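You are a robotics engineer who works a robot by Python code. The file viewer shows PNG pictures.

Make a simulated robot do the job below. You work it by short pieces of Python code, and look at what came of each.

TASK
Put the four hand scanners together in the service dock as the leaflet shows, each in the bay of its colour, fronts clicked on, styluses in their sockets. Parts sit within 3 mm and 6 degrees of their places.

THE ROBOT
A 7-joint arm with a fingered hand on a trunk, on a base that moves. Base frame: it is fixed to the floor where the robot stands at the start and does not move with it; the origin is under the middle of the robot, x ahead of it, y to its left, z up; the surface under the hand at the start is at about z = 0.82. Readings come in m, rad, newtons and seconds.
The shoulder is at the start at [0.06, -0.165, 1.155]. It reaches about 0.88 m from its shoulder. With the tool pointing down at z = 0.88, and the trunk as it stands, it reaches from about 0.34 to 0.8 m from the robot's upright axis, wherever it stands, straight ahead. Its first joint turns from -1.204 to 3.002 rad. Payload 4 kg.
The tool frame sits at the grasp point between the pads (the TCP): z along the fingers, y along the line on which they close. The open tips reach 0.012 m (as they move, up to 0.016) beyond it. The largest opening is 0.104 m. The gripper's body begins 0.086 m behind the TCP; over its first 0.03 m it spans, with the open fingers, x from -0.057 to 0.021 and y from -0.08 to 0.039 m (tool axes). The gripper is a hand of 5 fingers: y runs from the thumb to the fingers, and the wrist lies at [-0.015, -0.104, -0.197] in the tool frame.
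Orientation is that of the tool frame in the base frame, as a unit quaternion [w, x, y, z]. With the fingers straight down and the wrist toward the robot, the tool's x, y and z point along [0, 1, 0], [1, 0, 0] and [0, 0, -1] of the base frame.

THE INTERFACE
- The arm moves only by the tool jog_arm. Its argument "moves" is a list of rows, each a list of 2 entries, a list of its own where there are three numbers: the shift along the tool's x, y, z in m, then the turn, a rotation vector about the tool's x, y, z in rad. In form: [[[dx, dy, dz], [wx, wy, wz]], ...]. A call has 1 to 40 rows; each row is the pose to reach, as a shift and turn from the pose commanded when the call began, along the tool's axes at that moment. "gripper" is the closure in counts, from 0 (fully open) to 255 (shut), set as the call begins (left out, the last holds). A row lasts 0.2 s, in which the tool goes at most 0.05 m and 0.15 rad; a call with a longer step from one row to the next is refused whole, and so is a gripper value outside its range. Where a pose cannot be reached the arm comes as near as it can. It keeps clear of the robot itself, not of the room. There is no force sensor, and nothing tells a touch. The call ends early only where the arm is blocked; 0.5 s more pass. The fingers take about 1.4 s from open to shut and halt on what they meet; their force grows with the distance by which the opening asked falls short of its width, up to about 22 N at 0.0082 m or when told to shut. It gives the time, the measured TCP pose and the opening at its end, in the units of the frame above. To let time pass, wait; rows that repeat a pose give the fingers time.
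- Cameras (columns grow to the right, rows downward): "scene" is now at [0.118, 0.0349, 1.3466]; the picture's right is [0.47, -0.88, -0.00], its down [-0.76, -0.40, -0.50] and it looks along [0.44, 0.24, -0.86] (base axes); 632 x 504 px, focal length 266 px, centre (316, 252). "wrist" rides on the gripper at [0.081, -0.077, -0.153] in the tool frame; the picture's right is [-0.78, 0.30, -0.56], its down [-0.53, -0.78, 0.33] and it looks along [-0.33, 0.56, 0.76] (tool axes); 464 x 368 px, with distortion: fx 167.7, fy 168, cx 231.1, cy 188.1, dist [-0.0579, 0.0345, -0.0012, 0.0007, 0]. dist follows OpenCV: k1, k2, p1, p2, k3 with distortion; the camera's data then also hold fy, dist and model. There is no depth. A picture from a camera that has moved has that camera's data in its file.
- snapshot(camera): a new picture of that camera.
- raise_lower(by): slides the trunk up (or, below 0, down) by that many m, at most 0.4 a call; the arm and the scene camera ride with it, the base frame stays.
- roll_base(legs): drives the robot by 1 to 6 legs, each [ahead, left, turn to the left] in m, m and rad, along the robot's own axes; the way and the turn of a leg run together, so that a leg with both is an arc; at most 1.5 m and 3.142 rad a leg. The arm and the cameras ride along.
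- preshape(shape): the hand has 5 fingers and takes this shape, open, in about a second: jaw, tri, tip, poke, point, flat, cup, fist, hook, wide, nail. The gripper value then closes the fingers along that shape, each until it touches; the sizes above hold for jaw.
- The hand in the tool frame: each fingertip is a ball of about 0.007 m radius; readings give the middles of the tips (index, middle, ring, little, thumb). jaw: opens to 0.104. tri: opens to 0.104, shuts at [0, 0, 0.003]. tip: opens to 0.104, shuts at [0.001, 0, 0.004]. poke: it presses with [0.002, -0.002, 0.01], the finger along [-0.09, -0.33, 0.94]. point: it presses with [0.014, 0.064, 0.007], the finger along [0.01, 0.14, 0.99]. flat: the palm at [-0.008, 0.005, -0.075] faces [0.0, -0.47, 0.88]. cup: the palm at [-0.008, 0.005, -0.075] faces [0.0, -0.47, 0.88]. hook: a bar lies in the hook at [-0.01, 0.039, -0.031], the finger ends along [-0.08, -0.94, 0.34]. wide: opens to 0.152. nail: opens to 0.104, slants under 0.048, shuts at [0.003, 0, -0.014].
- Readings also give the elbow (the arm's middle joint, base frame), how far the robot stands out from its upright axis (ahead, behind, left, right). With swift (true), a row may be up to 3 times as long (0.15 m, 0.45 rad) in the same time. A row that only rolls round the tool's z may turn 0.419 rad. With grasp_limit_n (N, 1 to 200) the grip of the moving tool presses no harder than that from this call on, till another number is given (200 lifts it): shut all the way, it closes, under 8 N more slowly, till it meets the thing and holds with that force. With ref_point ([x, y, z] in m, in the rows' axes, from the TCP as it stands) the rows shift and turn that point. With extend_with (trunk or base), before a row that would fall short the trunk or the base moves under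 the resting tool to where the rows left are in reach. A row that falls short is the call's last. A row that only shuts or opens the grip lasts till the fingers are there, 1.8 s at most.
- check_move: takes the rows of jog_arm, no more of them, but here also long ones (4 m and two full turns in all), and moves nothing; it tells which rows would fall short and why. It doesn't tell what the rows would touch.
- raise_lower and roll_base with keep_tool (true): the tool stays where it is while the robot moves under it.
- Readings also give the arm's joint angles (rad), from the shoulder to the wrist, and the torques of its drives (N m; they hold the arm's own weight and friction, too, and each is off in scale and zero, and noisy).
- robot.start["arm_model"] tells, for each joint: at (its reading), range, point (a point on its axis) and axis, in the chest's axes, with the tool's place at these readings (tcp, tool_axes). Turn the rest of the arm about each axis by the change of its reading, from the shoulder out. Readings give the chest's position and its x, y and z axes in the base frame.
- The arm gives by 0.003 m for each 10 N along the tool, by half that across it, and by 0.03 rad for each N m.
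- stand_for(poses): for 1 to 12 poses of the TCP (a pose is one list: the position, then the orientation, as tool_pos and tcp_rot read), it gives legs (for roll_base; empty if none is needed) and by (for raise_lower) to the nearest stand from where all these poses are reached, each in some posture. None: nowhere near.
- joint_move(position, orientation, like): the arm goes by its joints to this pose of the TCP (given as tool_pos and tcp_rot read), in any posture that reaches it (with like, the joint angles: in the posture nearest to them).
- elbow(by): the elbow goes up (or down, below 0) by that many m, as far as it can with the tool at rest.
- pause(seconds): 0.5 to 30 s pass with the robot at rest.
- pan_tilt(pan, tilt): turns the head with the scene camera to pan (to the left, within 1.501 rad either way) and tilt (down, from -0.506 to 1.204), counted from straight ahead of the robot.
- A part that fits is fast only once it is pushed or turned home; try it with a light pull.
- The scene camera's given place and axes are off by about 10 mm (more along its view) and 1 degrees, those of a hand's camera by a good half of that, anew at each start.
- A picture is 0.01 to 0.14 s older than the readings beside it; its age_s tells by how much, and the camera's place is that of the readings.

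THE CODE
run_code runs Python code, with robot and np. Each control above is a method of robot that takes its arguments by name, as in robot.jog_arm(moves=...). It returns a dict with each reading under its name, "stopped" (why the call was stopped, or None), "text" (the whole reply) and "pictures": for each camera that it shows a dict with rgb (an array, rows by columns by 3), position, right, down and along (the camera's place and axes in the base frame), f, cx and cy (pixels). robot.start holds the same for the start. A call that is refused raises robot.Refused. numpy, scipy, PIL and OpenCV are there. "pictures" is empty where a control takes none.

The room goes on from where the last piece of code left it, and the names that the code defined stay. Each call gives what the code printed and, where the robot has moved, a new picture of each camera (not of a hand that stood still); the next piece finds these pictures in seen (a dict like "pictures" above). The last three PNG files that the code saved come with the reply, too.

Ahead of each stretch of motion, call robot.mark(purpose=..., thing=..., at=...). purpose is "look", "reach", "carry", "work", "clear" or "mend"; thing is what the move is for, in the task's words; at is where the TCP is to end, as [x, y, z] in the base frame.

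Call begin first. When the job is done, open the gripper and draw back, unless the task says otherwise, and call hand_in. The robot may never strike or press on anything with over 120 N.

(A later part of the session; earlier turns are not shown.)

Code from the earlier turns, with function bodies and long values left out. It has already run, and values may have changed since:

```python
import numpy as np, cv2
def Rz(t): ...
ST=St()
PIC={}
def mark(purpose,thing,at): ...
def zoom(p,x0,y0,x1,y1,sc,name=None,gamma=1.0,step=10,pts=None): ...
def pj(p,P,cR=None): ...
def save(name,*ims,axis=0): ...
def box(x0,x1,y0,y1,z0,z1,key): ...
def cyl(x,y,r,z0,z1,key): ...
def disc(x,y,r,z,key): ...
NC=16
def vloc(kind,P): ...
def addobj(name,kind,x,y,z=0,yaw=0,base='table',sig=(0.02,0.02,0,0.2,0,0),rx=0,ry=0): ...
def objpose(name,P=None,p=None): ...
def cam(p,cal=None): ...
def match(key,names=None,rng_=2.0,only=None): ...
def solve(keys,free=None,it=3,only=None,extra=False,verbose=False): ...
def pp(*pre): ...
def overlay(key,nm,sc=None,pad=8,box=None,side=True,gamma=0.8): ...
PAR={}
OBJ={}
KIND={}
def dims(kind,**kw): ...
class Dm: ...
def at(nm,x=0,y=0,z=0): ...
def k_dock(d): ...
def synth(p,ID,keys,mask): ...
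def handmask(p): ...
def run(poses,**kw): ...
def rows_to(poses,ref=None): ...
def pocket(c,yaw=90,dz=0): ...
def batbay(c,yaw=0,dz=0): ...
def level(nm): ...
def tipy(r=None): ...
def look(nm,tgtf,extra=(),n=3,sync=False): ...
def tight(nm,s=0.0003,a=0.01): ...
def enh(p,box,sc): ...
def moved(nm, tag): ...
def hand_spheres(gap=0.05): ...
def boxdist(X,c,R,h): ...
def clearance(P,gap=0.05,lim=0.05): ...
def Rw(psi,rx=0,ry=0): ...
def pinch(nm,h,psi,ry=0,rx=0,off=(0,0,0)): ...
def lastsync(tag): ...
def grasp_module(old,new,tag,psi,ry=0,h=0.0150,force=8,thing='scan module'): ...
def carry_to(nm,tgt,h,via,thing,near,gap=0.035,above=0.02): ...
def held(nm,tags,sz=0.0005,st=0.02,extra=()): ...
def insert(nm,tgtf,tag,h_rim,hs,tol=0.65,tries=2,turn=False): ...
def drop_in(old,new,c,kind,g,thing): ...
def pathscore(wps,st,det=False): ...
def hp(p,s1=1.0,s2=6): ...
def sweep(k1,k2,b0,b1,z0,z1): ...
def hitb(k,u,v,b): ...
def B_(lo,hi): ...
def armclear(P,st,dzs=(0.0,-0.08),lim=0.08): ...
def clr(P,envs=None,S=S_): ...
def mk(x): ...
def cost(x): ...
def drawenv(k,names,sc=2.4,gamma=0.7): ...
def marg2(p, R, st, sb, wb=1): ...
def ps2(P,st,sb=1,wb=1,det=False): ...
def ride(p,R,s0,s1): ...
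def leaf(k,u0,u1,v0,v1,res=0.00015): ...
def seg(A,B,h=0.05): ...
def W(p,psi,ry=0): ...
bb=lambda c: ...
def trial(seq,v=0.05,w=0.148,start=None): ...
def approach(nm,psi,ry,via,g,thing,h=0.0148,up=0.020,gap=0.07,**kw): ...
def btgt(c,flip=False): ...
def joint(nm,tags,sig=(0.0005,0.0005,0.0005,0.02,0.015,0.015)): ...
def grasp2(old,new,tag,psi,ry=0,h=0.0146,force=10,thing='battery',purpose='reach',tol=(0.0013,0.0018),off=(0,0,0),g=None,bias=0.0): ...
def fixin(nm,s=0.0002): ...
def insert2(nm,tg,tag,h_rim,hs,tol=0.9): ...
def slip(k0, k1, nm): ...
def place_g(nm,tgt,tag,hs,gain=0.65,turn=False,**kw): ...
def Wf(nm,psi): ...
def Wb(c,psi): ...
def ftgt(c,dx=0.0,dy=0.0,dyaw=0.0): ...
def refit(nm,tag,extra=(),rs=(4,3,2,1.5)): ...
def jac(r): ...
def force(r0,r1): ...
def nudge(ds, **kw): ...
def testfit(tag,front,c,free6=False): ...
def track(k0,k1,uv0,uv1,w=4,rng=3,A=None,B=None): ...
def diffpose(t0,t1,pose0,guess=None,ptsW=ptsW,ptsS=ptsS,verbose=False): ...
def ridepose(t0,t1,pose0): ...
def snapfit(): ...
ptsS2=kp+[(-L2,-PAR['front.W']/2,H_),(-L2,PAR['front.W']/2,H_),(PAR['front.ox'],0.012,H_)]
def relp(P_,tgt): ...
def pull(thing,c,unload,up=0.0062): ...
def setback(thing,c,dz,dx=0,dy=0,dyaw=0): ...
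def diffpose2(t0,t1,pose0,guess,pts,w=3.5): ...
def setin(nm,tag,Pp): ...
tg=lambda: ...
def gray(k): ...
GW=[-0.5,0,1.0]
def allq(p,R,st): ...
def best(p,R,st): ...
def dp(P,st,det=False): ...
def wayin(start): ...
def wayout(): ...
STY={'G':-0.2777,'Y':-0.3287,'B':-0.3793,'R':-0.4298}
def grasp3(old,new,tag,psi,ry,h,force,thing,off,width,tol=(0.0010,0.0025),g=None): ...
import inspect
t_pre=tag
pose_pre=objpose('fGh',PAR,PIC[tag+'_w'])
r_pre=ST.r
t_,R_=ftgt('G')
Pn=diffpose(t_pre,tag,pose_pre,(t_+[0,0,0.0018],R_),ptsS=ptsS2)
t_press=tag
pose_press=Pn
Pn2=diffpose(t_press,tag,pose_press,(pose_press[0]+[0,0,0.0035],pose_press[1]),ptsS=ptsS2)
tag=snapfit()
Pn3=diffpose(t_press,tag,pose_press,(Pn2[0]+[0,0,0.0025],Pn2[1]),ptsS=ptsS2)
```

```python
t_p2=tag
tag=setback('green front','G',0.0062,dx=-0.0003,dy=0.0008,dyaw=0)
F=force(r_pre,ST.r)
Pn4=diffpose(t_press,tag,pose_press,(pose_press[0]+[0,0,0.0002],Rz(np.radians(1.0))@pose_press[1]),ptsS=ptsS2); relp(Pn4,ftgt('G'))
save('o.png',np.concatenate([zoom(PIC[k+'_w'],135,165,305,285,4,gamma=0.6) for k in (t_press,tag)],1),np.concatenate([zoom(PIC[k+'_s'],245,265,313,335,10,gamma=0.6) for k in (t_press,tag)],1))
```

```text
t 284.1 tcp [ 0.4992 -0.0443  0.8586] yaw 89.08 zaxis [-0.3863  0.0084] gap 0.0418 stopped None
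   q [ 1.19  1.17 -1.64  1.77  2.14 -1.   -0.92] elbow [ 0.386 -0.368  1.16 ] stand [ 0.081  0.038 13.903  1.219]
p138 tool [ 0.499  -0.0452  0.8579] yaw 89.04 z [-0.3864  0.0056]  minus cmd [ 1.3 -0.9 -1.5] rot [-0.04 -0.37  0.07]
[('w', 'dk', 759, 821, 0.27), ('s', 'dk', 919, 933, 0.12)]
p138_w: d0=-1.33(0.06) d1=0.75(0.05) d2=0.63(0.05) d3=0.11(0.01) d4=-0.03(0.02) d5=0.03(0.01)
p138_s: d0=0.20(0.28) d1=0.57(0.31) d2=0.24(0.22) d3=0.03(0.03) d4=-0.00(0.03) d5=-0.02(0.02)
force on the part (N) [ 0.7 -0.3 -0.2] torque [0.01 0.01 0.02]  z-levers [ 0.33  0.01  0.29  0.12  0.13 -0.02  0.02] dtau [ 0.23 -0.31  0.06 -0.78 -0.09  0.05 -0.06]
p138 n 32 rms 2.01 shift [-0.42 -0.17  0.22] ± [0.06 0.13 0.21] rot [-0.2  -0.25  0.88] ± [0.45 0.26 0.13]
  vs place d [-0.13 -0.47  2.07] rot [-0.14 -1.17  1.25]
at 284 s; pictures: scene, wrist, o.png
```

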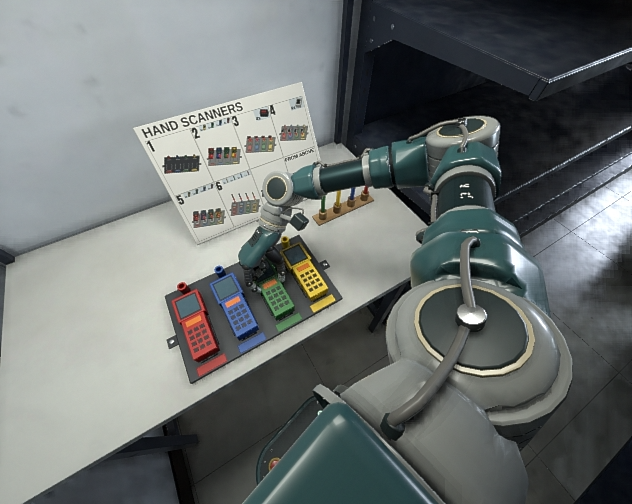

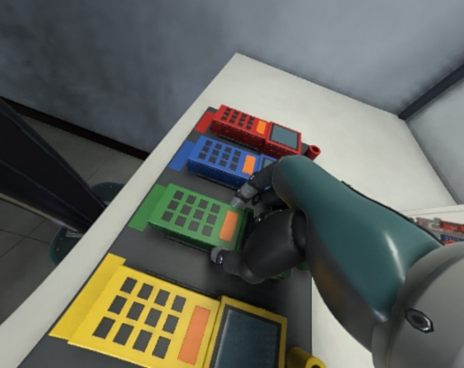

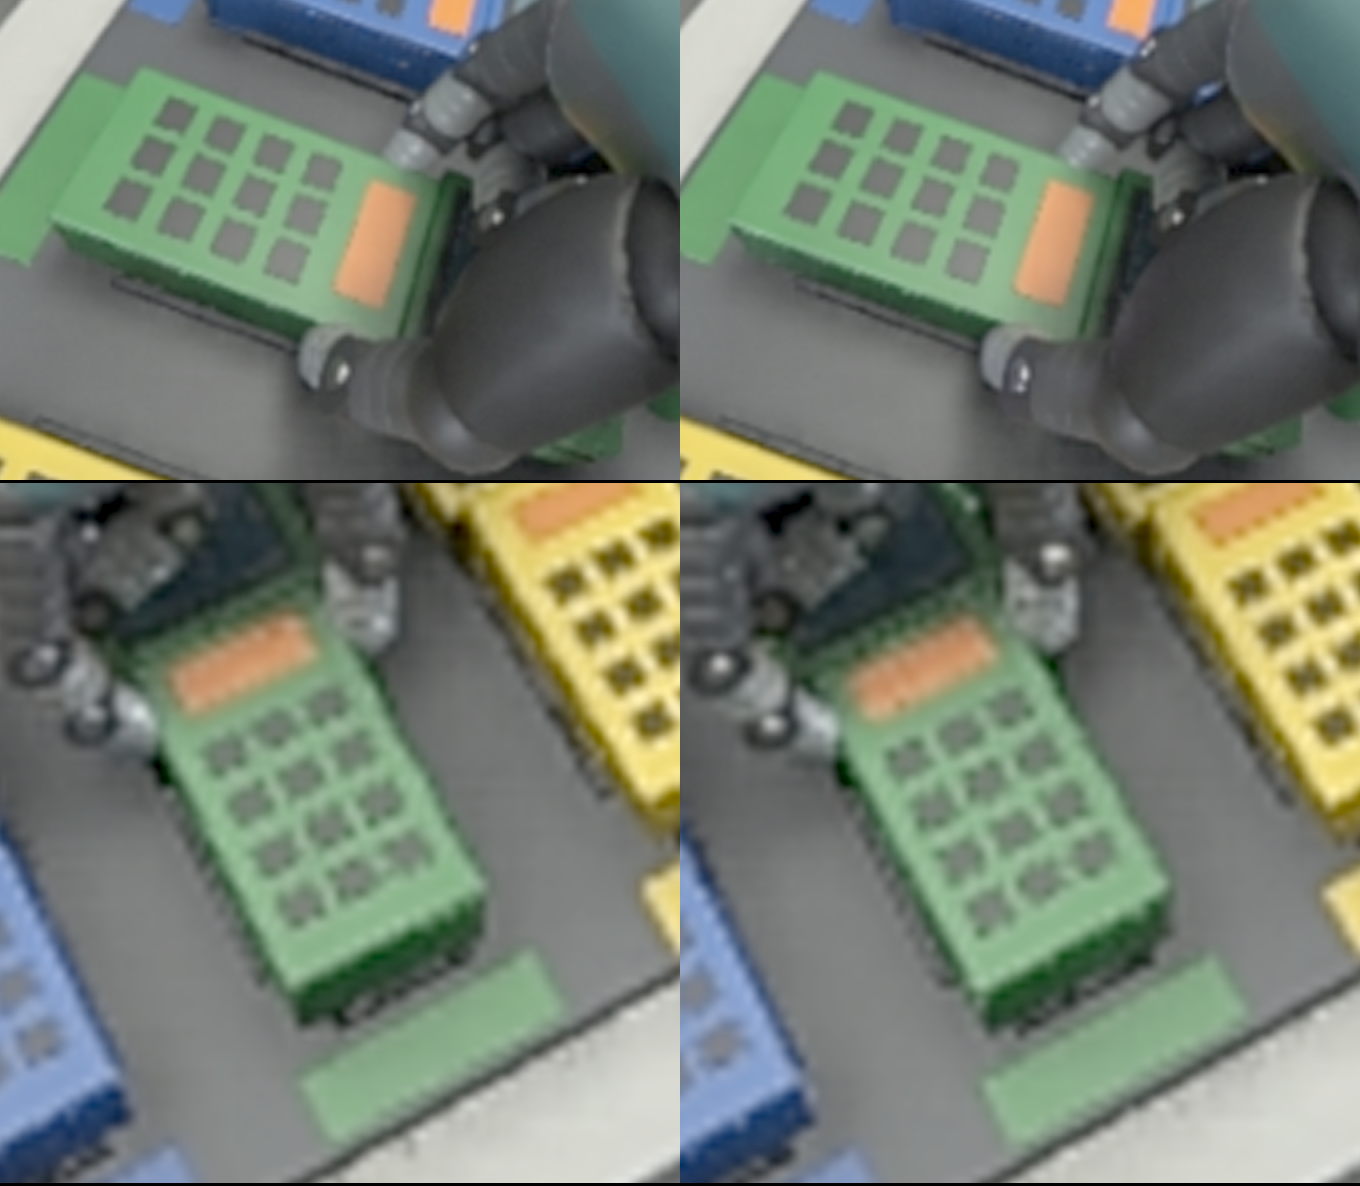

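```python
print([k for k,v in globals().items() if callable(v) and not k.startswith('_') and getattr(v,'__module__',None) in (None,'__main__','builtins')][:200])
print(STY); print(list(PIC.keys())[-30:])
S=np.array([[0.634,b,z] for b in STY.values() for z in (0.823,0.93)]) if np.isscalar(list(STY.values())[0]) else None
ims=[]
for k in ['p44_w','p49_w','p55_w','p102_w','p104_w','p126_w']:
    uv=pj(PIC[k],S); lo=np.maximum(uv.min(0)-20,0); hi=np.minimum(uv.max(0)+20,[464,368]); print(k,lo.round(),hi.round(),cam(PIC[k])[0].round(3))
    sc=min(700/(hi[0]-lo[0]),520/(hi[1]-lo[1])); im=zoom(PIC[k],*lo,*hi,sc,gamma=0.8); ims.append(np.pad(im,((0,521-im.shape[0]),(0,701-im.shape[1]),(0,0))))
save('o.png',np.concatenate(ims[:2],1),np.concatenate(ims[2:4],1),np.concatenate(ims[4:],1))
```

```text
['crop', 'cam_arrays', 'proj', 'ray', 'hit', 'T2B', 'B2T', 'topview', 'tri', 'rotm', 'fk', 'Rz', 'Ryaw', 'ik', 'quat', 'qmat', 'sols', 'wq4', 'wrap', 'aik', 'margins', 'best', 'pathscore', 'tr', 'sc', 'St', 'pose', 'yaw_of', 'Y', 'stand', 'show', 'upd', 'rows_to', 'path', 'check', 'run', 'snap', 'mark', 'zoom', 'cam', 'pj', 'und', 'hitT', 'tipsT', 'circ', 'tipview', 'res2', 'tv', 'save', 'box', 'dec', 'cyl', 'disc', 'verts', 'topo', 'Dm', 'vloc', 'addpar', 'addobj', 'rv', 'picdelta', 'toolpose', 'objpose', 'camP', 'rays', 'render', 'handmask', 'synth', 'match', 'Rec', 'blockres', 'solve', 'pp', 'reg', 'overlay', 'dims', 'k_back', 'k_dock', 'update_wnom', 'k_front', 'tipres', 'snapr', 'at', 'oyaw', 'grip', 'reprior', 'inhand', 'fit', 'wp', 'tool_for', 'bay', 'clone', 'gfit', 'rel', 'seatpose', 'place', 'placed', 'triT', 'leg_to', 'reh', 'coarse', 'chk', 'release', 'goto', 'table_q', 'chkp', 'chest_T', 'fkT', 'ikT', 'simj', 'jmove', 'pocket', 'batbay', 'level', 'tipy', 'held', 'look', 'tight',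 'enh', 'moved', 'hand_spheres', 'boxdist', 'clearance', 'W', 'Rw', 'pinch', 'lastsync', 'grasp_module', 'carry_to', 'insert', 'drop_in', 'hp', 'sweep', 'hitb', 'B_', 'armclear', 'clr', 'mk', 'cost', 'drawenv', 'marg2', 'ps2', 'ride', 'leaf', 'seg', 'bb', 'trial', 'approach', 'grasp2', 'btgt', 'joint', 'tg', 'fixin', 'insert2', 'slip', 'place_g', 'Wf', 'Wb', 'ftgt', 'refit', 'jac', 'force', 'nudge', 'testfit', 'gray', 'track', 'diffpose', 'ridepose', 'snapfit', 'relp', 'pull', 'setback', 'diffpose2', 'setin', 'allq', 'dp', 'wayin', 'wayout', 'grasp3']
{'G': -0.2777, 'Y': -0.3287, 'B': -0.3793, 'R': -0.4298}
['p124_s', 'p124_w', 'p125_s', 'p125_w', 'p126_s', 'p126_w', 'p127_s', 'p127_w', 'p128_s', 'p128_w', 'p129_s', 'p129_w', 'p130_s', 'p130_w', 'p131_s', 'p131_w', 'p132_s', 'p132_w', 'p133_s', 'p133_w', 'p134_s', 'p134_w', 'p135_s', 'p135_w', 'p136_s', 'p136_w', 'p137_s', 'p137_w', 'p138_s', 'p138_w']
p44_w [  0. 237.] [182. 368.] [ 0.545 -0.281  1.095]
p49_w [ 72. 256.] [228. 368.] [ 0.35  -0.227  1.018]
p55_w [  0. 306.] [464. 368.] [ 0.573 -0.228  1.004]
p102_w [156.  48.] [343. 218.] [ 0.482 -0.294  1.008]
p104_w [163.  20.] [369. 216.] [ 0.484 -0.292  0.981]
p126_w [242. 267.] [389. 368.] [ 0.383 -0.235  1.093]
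at 284 s; pictures: o.png
```

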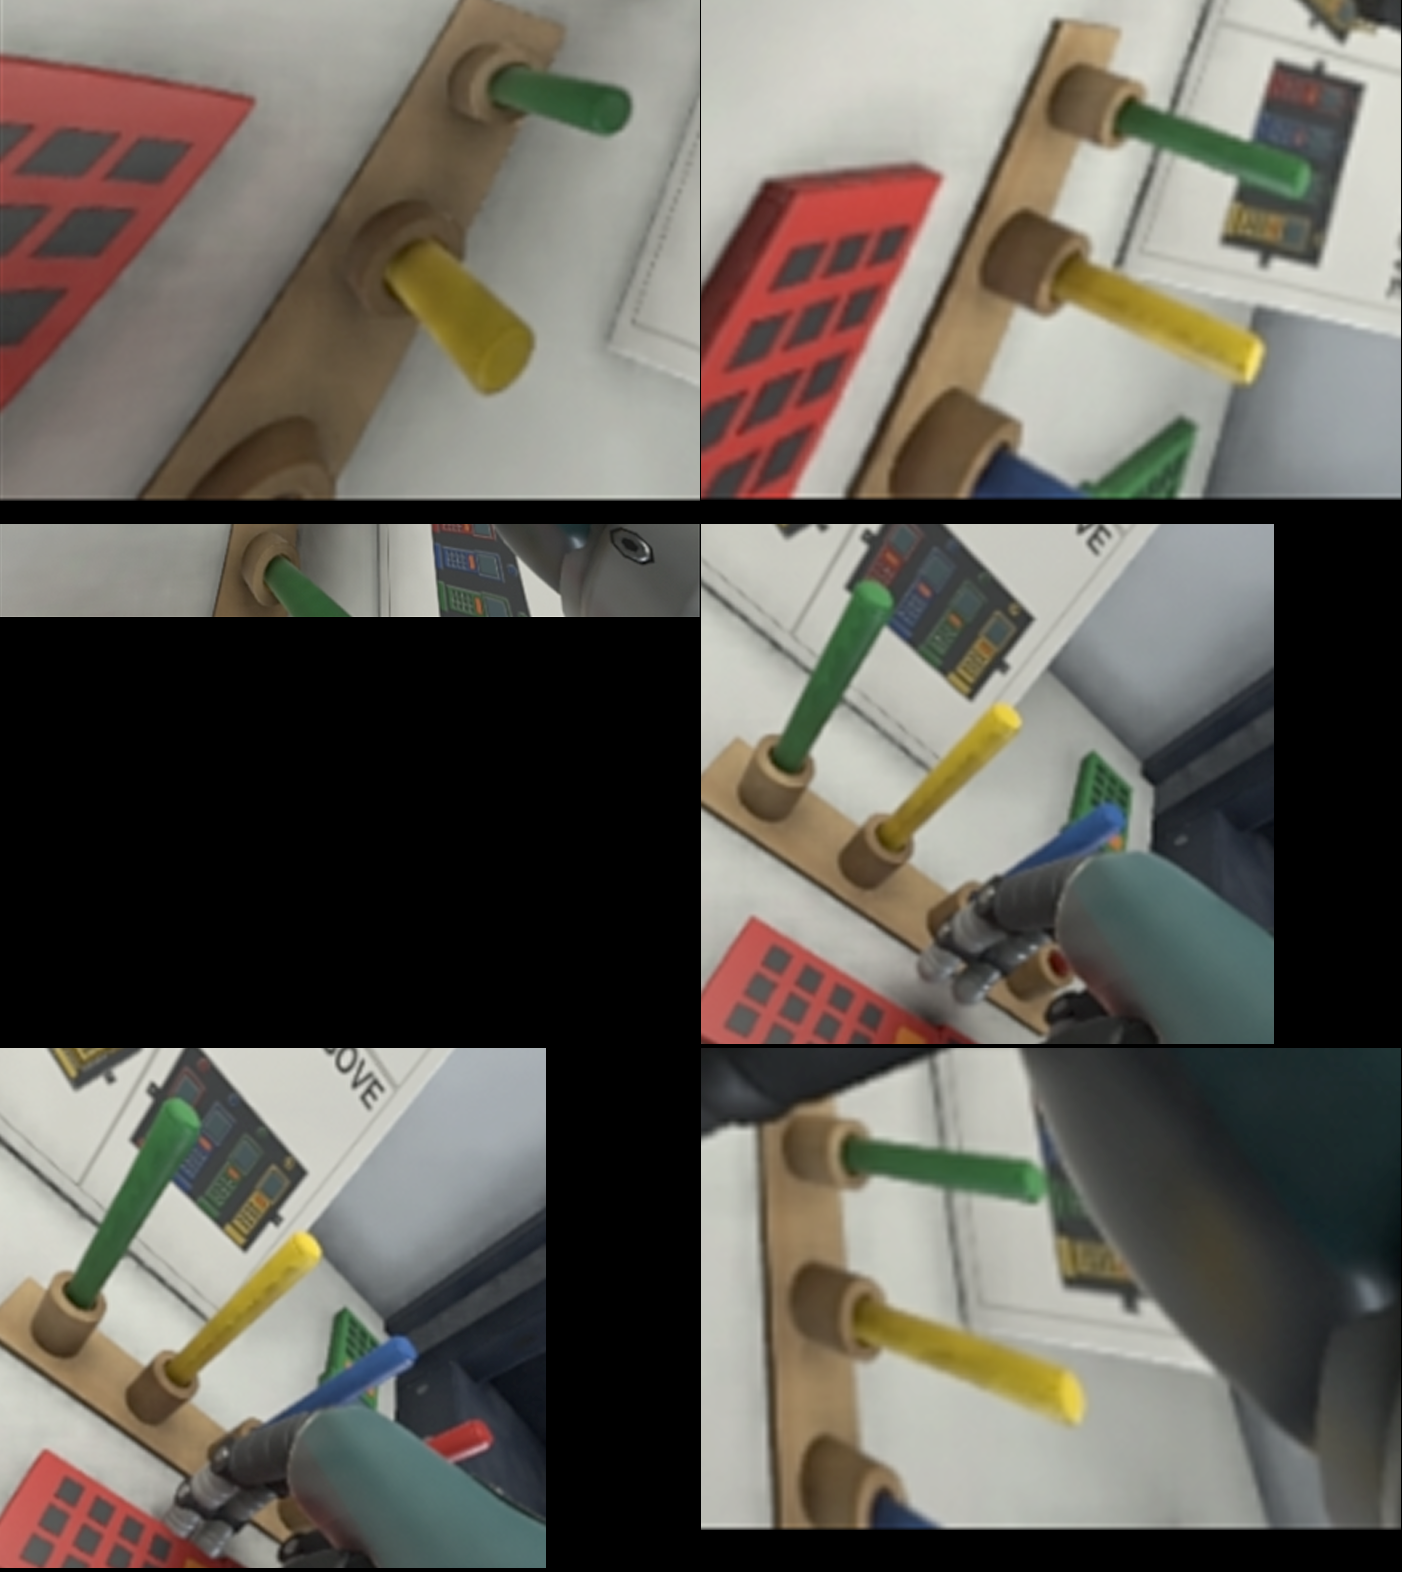

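```python
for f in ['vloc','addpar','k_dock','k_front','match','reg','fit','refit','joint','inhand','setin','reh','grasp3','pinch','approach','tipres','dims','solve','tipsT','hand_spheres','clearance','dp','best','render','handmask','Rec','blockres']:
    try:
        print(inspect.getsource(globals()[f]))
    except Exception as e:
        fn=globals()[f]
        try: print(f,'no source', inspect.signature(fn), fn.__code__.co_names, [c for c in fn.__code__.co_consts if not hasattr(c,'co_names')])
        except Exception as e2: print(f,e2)
print(cyl(1,2,3,4,5,'k'),disc(1,2,3,4,'k'),NC)
```

```text
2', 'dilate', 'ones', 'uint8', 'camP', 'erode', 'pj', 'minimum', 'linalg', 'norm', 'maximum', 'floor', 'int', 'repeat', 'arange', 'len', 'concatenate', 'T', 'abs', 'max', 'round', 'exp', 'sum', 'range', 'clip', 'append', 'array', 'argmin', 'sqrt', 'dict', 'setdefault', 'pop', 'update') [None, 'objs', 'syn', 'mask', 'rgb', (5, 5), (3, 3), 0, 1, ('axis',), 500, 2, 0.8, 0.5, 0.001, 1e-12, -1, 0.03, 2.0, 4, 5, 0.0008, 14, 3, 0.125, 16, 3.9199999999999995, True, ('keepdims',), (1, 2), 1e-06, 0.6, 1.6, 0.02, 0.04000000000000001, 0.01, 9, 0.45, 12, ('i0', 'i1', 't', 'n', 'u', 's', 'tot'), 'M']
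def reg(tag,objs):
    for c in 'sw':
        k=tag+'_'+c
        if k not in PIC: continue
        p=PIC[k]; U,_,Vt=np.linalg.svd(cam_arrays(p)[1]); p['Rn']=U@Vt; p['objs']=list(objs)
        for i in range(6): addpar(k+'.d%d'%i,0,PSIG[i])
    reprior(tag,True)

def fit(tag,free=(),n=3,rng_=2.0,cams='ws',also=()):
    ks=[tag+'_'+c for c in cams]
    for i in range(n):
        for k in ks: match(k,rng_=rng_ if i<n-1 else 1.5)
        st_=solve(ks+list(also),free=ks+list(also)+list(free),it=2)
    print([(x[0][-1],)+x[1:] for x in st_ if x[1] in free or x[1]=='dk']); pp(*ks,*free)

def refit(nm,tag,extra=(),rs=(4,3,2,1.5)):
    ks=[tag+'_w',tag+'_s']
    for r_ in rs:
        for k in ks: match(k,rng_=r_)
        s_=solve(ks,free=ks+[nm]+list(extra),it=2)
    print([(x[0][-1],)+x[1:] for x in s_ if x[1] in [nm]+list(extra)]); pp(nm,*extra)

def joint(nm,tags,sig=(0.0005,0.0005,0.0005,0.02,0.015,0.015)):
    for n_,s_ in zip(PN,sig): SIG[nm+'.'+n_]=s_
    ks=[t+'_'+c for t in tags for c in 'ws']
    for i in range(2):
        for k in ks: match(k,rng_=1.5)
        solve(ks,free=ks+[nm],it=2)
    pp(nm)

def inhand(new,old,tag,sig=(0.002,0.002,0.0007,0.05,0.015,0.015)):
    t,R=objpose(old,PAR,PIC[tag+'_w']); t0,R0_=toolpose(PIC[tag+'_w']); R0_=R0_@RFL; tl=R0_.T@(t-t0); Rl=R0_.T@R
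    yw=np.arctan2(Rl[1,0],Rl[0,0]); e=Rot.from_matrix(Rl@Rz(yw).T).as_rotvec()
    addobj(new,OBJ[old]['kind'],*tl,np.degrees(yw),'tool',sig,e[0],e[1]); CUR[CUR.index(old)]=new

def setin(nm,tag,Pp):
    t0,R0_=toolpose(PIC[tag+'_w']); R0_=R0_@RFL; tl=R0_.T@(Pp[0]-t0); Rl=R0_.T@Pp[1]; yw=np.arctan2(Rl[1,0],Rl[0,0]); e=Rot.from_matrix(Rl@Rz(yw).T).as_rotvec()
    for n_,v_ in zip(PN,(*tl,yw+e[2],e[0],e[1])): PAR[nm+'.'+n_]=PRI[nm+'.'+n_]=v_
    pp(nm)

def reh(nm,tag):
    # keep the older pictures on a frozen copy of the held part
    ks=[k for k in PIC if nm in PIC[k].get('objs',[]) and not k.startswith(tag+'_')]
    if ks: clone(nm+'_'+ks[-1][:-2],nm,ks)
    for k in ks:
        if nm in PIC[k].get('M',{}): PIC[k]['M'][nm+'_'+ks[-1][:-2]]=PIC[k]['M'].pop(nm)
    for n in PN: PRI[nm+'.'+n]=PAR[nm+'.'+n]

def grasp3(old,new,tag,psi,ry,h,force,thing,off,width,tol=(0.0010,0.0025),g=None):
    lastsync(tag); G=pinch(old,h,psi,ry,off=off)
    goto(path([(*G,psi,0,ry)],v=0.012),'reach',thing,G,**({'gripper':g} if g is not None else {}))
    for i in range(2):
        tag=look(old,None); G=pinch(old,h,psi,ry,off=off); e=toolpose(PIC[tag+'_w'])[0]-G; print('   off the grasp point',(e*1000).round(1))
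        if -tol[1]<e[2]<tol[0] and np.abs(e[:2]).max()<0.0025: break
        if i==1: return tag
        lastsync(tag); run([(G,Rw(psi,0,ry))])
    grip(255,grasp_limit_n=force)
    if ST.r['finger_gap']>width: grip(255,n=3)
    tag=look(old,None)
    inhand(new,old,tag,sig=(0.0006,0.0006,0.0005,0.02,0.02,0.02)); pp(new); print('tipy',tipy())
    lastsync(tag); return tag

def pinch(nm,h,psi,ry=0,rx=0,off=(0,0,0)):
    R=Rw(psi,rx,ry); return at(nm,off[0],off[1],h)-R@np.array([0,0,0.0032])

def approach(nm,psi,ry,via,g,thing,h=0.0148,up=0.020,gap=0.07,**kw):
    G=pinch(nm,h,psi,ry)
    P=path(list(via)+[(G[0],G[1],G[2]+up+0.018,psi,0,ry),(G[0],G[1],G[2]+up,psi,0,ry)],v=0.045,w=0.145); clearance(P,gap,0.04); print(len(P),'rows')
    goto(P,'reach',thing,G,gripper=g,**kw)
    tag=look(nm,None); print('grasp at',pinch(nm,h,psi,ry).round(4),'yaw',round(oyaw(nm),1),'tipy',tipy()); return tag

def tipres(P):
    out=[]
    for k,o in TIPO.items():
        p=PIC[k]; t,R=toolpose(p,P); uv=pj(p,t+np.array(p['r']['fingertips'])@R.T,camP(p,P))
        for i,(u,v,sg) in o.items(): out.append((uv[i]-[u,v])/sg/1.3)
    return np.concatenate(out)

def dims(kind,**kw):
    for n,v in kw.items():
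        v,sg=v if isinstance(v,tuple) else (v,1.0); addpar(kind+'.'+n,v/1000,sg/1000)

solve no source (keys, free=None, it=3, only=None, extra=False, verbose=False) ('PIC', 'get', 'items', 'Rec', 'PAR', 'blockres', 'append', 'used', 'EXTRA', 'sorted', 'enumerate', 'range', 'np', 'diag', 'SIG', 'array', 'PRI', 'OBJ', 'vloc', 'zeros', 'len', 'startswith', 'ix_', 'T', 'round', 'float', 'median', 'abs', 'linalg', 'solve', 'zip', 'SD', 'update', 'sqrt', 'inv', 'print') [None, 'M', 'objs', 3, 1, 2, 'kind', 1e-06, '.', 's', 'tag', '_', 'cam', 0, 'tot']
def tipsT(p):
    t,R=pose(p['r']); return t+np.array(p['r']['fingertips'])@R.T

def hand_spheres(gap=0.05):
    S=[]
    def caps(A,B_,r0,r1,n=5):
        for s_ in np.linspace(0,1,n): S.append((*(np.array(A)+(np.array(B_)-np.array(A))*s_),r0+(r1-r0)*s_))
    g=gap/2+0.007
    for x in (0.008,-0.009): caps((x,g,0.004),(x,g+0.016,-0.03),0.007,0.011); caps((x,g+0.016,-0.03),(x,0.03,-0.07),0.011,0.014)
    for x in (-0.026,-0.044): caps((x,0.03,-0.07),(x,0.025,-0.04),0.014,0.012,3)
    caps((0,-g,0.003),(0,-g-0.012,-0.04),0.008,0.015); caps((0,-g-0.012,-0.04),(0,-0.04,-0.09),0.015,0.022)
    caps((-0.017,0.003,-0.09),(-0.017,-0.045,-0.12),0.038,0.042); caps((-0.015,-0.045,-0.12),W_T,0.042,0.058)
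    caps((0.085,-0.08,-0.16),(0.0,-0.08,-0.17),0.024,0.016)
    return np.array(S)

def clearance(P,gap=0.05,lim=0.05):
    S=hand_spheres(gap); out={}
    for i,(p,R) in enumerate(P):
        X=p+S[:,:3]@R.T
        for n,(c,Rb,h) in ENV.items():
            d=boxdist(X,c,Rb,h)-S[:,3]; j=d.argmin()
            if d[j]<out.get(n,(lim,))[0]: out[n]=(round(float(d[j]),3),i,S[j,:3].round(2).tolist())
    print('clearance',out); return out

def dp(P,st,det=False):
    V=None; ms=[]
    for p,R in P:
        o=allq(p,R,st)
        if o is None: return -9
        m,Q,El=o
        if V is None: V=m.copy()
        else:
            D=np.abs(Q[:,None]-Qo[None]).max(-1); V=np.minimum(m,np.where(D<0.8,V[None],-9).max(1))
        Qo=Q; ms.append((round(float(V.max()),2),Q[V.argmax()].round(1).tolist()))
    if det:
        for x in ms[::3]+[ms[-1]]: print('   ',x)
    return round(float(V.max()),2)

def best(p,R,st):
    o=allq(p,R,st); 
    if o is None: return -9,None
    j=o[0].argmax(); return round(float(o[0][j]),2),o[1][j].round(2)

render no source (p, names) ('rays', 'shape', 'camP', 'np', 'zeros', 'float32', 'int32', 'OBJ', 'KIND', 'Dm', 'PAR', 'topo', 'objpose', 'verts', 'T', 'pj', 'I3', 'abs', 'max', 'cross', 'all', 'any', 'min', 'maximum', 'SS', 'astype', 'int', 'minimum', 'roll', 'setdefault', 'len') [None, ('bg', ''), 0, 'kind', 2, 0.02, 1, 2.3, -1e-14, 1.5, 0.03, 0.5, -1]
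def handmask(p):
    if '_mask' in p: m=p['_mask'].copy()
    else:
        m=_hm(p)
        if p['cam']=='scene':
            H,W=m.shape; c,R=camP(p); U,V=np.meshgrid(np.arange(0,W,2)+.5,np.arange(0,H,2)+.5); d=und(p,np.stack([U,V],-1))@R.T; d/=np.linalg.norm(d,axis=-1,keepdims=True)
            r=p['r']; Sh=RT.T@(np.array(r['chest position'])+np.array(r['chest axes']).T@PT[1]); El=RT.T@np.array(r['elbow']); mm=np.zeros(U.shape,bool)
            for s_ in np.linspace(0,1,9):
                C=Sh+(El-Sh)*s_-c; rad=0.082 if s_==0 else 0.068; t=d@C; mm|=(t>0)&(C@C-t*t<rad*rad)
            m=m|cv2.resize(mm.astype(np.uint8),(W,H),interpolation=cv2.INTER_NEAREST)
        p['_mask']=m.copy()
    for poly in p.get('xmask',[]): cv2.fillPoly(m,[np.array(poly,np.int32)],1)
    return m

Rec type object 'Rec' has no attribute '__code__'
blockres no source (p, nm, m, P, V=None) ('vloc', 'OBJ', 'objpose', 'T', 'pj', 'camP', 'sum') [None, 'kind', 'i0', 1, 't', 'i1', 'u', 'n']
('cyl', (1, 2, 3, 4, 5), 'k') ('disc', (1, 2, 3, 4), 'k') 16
at 284 s; pictures: none, as the robot has not moved
```

```python
print(KIND.keys()); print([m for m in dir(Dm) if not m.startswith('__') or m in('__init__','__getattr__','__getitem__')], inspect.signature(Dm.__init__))
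D=Dm('dock',PAR) if list(inspect.signature(Dm.__init__).parameters)[1] in('kind','k') else Dm(PAR,'dock')
for p_ in k_dock(D): print(p_[0],np.round(p_[1],4),p_[2])
pp('dock'); print(OBJ['dk'],OBJ['fGh']); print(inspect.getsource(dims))
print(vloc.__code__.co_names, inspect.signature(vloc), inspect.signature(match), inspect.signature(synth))
pp('dk','bG','bY','bB','bR')
```

```text
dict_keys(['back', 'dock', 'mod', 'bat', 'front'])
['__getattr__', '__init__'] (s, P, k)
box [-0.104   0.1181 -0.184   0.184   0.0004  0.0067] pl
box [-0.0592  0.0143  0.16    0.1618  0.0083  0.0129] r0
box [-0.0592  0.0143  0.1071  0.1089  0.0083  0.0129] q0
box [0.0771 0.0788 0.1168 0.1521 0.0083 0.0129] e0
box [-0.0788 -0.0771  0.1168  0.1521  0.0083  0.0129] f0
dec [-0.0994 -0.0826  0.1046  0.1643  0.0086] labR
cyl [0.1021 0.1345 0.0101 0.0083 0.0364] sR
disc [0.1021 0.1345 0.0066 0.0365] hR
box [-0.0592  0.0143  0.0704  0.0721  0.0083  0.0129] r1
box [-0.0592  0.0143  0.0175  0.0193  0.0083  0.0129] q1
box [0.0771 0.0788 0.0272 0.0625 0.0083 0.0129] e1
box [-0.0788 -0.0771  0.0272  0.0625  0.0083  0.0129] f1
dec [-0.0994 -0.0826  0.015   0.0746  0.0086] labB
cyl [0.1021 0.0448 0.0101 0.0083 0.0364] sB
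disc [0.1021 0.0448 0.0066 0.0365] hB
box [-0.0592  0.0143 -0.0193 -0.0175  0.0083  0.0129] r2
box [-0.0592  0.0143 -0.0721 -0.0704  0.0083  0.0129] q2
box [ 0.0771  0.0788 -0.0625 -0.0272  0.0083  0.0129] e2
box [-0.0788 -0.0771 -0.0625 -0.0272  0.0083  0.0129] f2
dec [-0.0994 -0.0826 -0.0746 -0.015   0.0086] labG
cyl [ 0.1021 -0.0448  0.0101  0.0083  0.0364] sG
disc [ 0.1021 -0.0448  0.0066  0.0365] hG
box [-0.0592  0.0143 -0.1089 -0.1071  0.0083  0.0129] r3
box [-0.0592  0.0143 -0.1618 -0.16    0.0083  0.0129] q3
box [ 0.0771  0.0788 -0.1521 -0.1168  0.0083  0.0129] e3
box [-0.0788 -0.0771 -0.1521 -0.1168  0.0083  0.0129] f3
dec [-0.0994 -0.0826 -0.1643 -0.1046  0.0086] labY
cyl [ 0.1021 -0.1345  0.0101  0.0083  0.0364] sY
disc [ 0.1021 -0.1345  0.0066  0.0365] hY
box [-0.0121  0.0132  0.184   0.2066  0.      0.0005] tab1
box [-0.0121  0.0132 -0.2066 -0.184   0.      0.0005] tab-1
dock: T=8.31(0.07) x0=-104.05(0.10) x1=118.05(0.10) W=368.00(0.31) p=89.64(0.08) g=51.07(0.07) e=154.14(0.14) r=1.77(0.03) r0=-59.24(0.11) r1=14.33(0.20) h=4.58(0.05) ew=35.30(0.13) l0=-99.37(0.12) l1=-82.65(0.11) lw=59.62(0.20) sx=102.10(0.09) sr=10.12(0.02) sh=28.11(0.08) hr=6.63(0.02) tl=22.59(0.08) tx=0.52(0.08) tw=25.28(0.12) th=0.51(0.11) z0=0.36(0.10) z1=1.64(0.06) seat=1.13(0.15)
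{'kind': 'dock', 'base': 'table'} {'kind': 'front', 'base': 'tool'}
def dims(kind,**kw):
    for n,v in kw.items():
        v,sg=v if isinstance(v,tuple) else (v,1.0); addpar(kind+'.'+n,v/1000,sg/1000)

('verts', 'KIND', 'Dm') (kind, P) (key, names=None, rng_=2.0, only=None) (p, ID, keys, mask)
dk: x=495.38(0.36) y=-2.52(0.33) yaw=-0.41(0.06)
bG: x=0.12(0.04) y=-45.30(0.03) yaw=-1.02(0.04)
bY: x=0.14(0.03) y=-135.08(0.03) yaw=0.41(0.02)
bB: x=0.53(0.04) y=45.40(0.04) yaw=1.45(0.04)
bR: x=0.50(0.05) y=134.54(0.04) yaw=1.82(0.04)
at 284 s; pictures: none, as the robot has not moved
```

```python
def k_sty(D): return [cyl(0,0,D.r,-D.L,0,'b')]
def k_hold(D):
    o=[box(-D.W/2,D.W/2,-D.L/2,D.L/2,0,D.T,'pl')]
    for i in range(4):
        y=(1.5-i)*D.p; o+=[cyl(0,y,D.r,D.T,D.H,'c%d'%i),disc(0,y,D.hr,D.H+0.0001,'h%d'%i)]
    return o
KIND['sty']=k_sty; KIND['hold']=k_hold
dims('sty',r=(5.0,0.5),L=(98,0.001)); dims('hold',W=(30,4),L=(205,8),T=(4,1.5),p=(50.7,1),r=(10.5,1),H=(29,3),hr=(6.8,1))
addobj('hd','hold',0.634,-0.3538,0,0,'table',(0.004,0.004,0,0.04,0,0))
print(objpose('hd'))
for c,b in STY.items(): addobj('s'+c,'sty',0.634,b,0.925-objpose('hd')[0][2],0,'table',(0.004,0.004,0.004,0,0.05,0.05))
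print(objpose('sG'))
SK=[k for k in ['p44_w','p49_w','p102_w','p103_w','p104_w','p126_w','p127_s','p130_s','p138_s']]
SO=['hd','sG','sY','sB','sR']
for k in SK:
    print(k,PIC[k].get('objs'))
```

```text
(array([ 0.634 , -0.3538,  0.8229]), array([[1., 0., 0.],
       [0., 1., 0.],
       [0., 0., 1.]]))
(array([ 0.634 , -0.2777,  0.925 ]), array([[1., 0., 0.],
       [0., 1., 0.],
       [0., 0., 1.]]))
p44_w ['dk', 'bY_p53', 'bR_p87', 'bG_p78', 'bB_p71', 'mG_bG_p78', 'mR_bR_p87', 'mB_bB_p71', 't10', 't20', 't30', 't40', 'fY0', 'fB0', 'fR0', 'fG0']
p49_w ['dk', 'bY_p53', 'bR_p87', 'bG_p78', 'bB_p71', 'mG_bG_p78', 'mR_bR_p87', 'mB_bB_p71', 't10', 't20', 't30', 't40', 'fY0', 'fB0', 'fR0', 'fG0', 'm4h_p49']
p102_w ['dk', 'bY', 'bR', 'bG', 'bB', 'mG', 'mR', 'mB', 'tG', 'tB', 'tR', 'fY', 'fB0', 'fR0', 'fG0']
p103_w ['dk', 'bY', 'bR', 'bG', 'bB', 'mG', 'mR', 'mB', 'tG', 'tB', 'tR', 'fY', 'fB0', 'fR0', 'fG0']
p104_w ['dk', 'bY', 'bR', 'bG', 'bB', 'mG', 'mR', 'mB', 'tG', 'tB', 'tR', 'fY', 'fB0', 'fR0', 'fG0']
p126_w ['dk', 'bY', 'bR', 'bG', 'bB', 'mG', 'tG', 'fY', 'fB', 'fR', 'fG0']
p127_s ['dk', 'bY', 'bR', 'bG', 'bB', 'mG', 'tG', 'fY', 'fB', 'fR', 'fG0']
p130_s ['dk', 'bY', 'bR', 'bG', 'bB', 'mG', 'tG', 'fY', 'fB', 'fR', 'fG0']
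p138_s ['dk', 'bY', 'bR', 'bG', 'bB', 'mG', 'tG', 'fY', 'fB', 'fR', 'fGh']
at 284 s; pictures: none, as the robot has not moved
```

```python
for k in SK:
    PIC[k]['objs']=[o for o in PIC[k]['objs'] if o not in SO]+SO
for r_ in (4,4,3,2.5,2,1.5):
    for k in SK: match(k,SO,rng_=r_)
    s_=solve(SK,free=SO+['sty','hold'],it=2,only=SO)
print([x for x in s_ if x[1] in SO]); pp(*SO,'sty','hold')
ims=[overlay(k,'hd',pad=40,side=False) for k in ['p49_w','p104_w','p126_w','p138_s']]
print([i.shape for i in ims])
save('o.png',*ims,axis=1)
```

```text
[('p44_w', 'hd', 420, 530, 1.21), ('p44_w', 'sG', 59, 70, 0.16), ('p44_w', 'sY', 74, 85, 0.42), ('p49_w', 'hd', 246, 364, 0.29), ('p49_w', 'sG', 98, 125, 0.19), ('p49_w', 'sY', 82, 133, 0.25), ('p49_w', 'sB', 19, 19, 0.31), ('p102_w', 'hd', 177, 270, 0.2), ('p102_w', 'sG', 123, 137, 0.22), ('p102_w', 'sY', 134, 151, 0.31), ('p102_w', 'sB', 44, 64, 0.23), ('p103_w', 'hd', 161, 257, 0.17), ('p103_w', 'sG', 147, 159, 0.13), ('p103_w', 'sY', 163, 184, 0.18), ('p103_w', 'sB', 60, 87, 0.93), ('p103_w', 'sR', 28, 33, 1.0), ('p104_w', 'hd', 175, 274, 0.15), ('p104_w', 'sG', 138, 153, 0.17), ('p104_w', 'sY', 161, 183, 0.23), ('p104_w', 'sB', 59, 88, 0.89), ('p104_w', 'sR', 25, 28, 1.02), ('p126_w', 'hd', 151, 201, 0.32), ('p126_w', 'sG', 88, 89, 0.12), ('p126_w', 'sY', 120, 148, 0.19), ('p126_w', 'sB', 10, 10, 0.4), ('p127_s', 'hd', 229, 256, 0.22), ('p127_s', 'sG', 88, 88, 0.09), ('p127_s', 'sY', 73, 85, 0.55), ('p127_s', 'sB', 58, 70, 0.2), ('p127_s', 'sR', 75, 76, 0.1), ('p130_s', 'hd', 224, 252, 0.22), ('p130_s', 'sG', 75, 77, 0.09), ('p130_s', 'sY', 68, 80, 0.77), ('p130_s', 'sB', 62, 72, 0.21), ('p130_s', 'sR', 43, 43, 0.08), ('p138_s', 'hd', 68, 68, 0.39)]
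hd: x=633.32(0.09) y=-352.80(0.06) yaw=-0.59(0.05)
sG: x=632.79(0.28) y=-277.86(0.05) z=102.68(0.24) rx=-0.13(0.07) ry=1.17(0.42)
sY: x=629.01(0.35) y=-326.85(0.12) z=106.31(0.24) rx=-0.27(0.19) ry=-1.68(0.51)
sB: x=634.06(1.11) y=-377.17(0.66) z=103.98(0.60) rx=-0.97(0.80) ry=1.25(1.41)
sR: x=636.99(2.57) y=-432.11(2.45) z=99.91(1.05) rx=0.45(1.74) ry=2.30(1.80)
sty: r=5.56(0.02) L=98.00(0.00)
hold: W=37.93(0.14) L=200.17(0.21) T=4.41(0.12) p=50.02(0.05) r=11.81(0.03) H=30.07(0.11) hr=6.95(0.10)
[(444, 627, 3), (573, 654, 3), (680, 590, 3), (580, 710, 3)]
at 284 s; pictures: none, as the robot has not moved
```

```python
def grid(ims,n=2):
    H=max(i.shape[0] for i in ims); W_=max(i.shape[1] for i in ims); ims=[np.pad(i,((0,H+3-i.shape[0]),(0,W_+3-i.shape[1]),(0,0))) for i in ims]
    while len(ims)%n: ims.append(ims[0]*0)
    return np.concatenate([np.concatenate(ims[i:i+n],1) for i in range(0,len(ims),n)],0)
save('o.png',grid(ims))
```

```text
at 284 s; pictures: o.png
```

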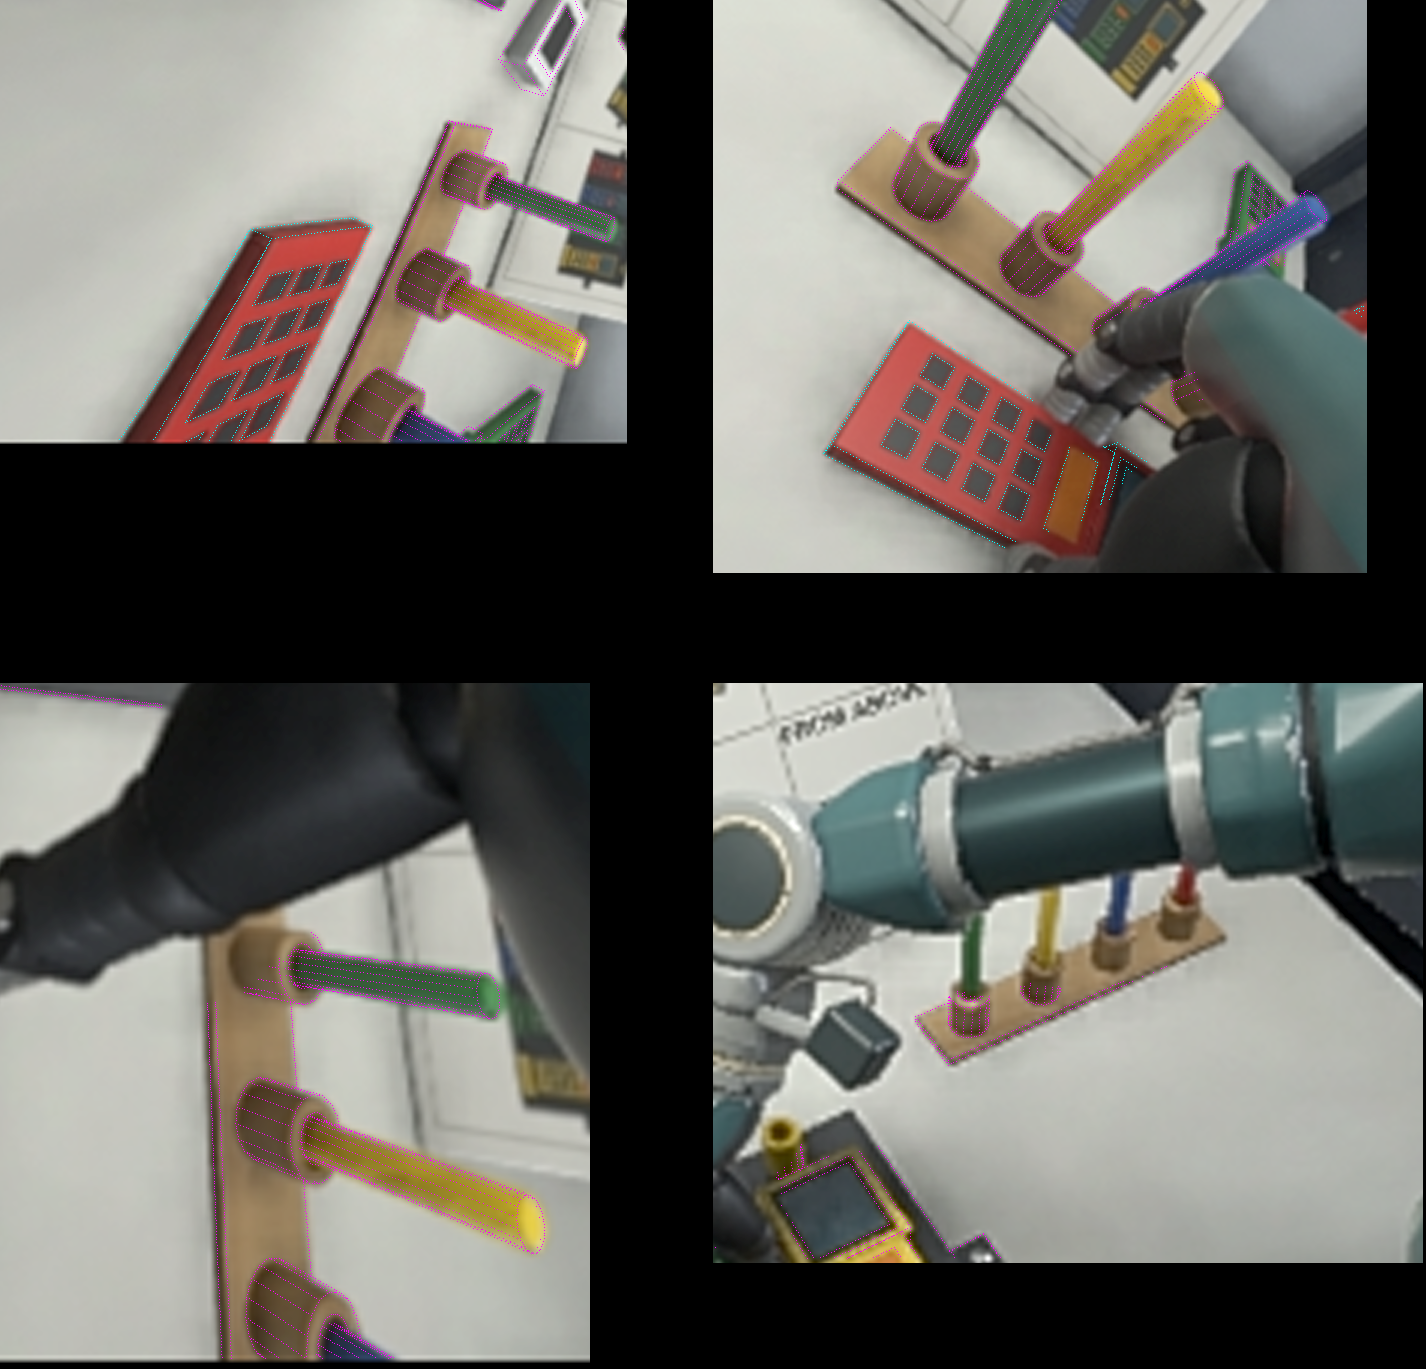

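```python
def visible(k,P):
    uv=pj(PIC[k],P); H,W_=PIC[k]['rgb'].shape[:2]; c,R=cam(PIC[k]); return ((uv>4)&(uv<[W_-4,H-4])).all(1)&(((P-c)@R)[:,2]>0.03)
tops=np.array([at('s'+c) for c in 'GYBR'])
cand=[]
for k in PIC:
    if 'objs' not in PIC[k]: continue
    v=visible(k,tops)
    if v.any():
        m=handmask(PIC[k]); uv=pj(PIC[k],tops).astype(int); free_=[bool(v[i]) and not m[uv[i,1],uv[i,0]] for i in range(4)]
        if any(free_): cand.append((k,''.join(c for c,f in zip('GYBR',free_) if f),cam(PIC[k])[0].round(2).tolist()))
for x in cand: print(x)
```

```text
('start_s', 'GYBR', [0.13, -0.02, 1.36])
('p2_s', 'GYBR', [0.13, -0.03, 1.36])
('p2_w', 'GYBR', [0.34, -0.29, 1.03])
('p3_s', 'GYBR', [0.13, -0.03, 1.36])
('p3_w', 'GYBR', [0.35, -0.27, 0.98])
('p4_s', 'GYBR', [0.13, -0.03, 1.36])
('p4_w', 'GYBR', [0.35, -0.27, 0.98])
('p5_w', 'GYBR', [0.6, -0.07, 1.0])
('p6_w', 'GYBR', [0.61, -0.07, 0.99])
('p8_s', 'YBR', [0.13, -0.02, 1.36])
('p13_s', 'YBR', [0.2, 0.2, 1.43])
('p13_w', 'GYBR', [0.77, 0.25, 1.01])
('p14_s', 'YBR', [0.2, 0.2, 1.43])
('p14_w', 'GYBR', [0.77, 0.25, 0.98])
('p18_s', 'BR', [0.2, 0.2, 1.42])
('p19_s', 'R', [0.2, 0.2, 1.42])
('p20_w', 'GY', [0.61, 0.02, 1.0])
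('p21_w', 'GY', [0.61, 0.02, 0.99])
('p22_w', 'GY', [0.61, 0.02, 1.0])
('p23_w', 'GY', [0.62, 0.02, 1.0])
('p24_w', 'G', [0.61, 0.02, 0.99])
('p31_s', 'YBR', [0.2, 0.19, 1.42])
('p32_s', 'GYBR', [0.2, 0.19, 1.42])
('p38_s', 'GYBR', [0.2, 0.19, 1.42])
('p38_w', 'GYB', [0.39, -0.17, 1.01])
('p39_s', 'GYBR', [0.2, 0.19, 1.42])
('p39_w', 'GYB', [0.39, -0.17, 0.99])
('p44_s', 'GYB', [0.31, 0.02, 1.42])
('p44_w', 'GY', [0.54, -0.28, 1.09])
('p45_s', 'GYBR', [0.31, 0.02, 1.42])
('p46_s', 'GYBR', [0.31, 0.03, 1.42])
('p47_s', 'GYBR', [0.31, 0.03, 1.42])
('p48_s', 'GYB', [0.31, 0.03, 1.42])
('p49_s', 'GYBR', [0.2, 0.19, 1.43])
('p49_w', 'GY', [0.35, -0.23, 1.02])
('p50_s', 'GYBR', [0.2, 0.19, 1.43])
('p51_s', 'GYBR', [0.2, 0.19, 1.43])
('p52_s', 'GYBR', [0.2, 0.19, 1.43])
('p53_s', 'GYBR', [0.2, 0.19, 1.43])
('p54_s', 'GYBR', [0.2, 0.19, 1.43])
('p55_s', 'GB', [0.21, 0.19, 1.42])
('p56_s', 'B', [0.21, 0.19, 1.42])
('p57_s', 'B', [0.21, 0.19, 1.42])
('p58_s', 'GB', [0.21, 0.19, 1.42])
('p59_s', 'GB', [0.21, 0.19, 1.42])
('p60_s', 'GYBR', [0.2, 0.19, 1.42])
('p60_w', 'GY', [0.39, -0.06, 1.03])
('p61_s', 'GYBR', [0.2, 0.19, 1.42])
('p61_w', 'GYB', [0.39, -0.06, 1.01])
('p62_s', 'GYBR', [0.2, 0.19, 1.42])
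('p62_w', 'GYB', [0.39, -0.06, 1.02])
('p63_s', 'GYBR', [0.2, 0.19, 1.42])
('p63_w', 'GYB', [0.39, -0.06, 1.01])
('p64_s', 'GYBR', [0.2, 0.19, 1.42])
('p64_w', 'GYB', [0.39, -0.06, 1.01])
('p65_s', 'R', [0.21, 0.19, 1.42])
('p66_s', 'BR', [0.21, 0.19, 1.42])
('p67_s', 'BR', [0.21, 0.19, 1.42])
('p68_s', 'BR', [0.21, 0.19, 1.42])
('p69_s', 'R', [0.21, 0.19, 1.42])
('p70_s', 'R', [0.21, 0.19, 1.42])
('p71_s', 'R', [0.21, 0.19, 1.42])
('p72_s', 'R', [0.21, 0.19, 1.42])
('p73_s', 'R', [0.21, 0.19, 1.42])
('p74_s', 'R', [0.21, 0.19, 1.42])
('p75_s', 'R', [0.21, 0.19, 1.42])
('p76_s', 'GYBR', [0.2, 0.19, 1.42])
('p77_s', 'GYBR', [0.2, 0.19, 1.42])
('p78_s', 'GYBR', [0.2, 0.19, 1.42])
('p79_s', 'GYBR', [0.2, 0.19, 1.42])
('p89_s', 'GYBR', [0.21, 0.19, 1.42])
('p90_s', 'GYBR', [0.21, 0.19, 1.42])
('p91_s', 'GYBR', [0.21, 0.19, 1.42])
('p102_s', 'GYBR', [0.2, 0.19, 1.42])
('p102_w', 'GYB', [0.48, -0.29, 1.01])
('p103_s', 'GYBR', [0.2, 0.19, 1.42])
('p103_w', 'GYBR', [0.48, -0.29, 0.98])
('p104_s', 'GYBR', [0.2, 0.19, 1.42])
('p104_w', 'GYBR', [0.48, -0.29, 0.98])
('p113_s', 'YBR', [0.21, 0.19, 1.42])
('p114_s', 'GYBR', [0.21, 0.19, 1.42])
('p115_s', 'GYBR', [0.21, 0.19, 1.42])
('p126_w', 'GY', [0.38, -0.23, 1.09])
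('p127_s', 'GYBR', [0.2, 0.0, 1.42])
('p128_s', 'GYB', [0.2, 0.0, 1.42])
('p129_s', 'GYB', [0.2, 0.0, 1.42])
('p130_s', 'GYB', [0.2, 0.0, 1.42])
at 284 s; pictures: none, as the robot has not moved
```

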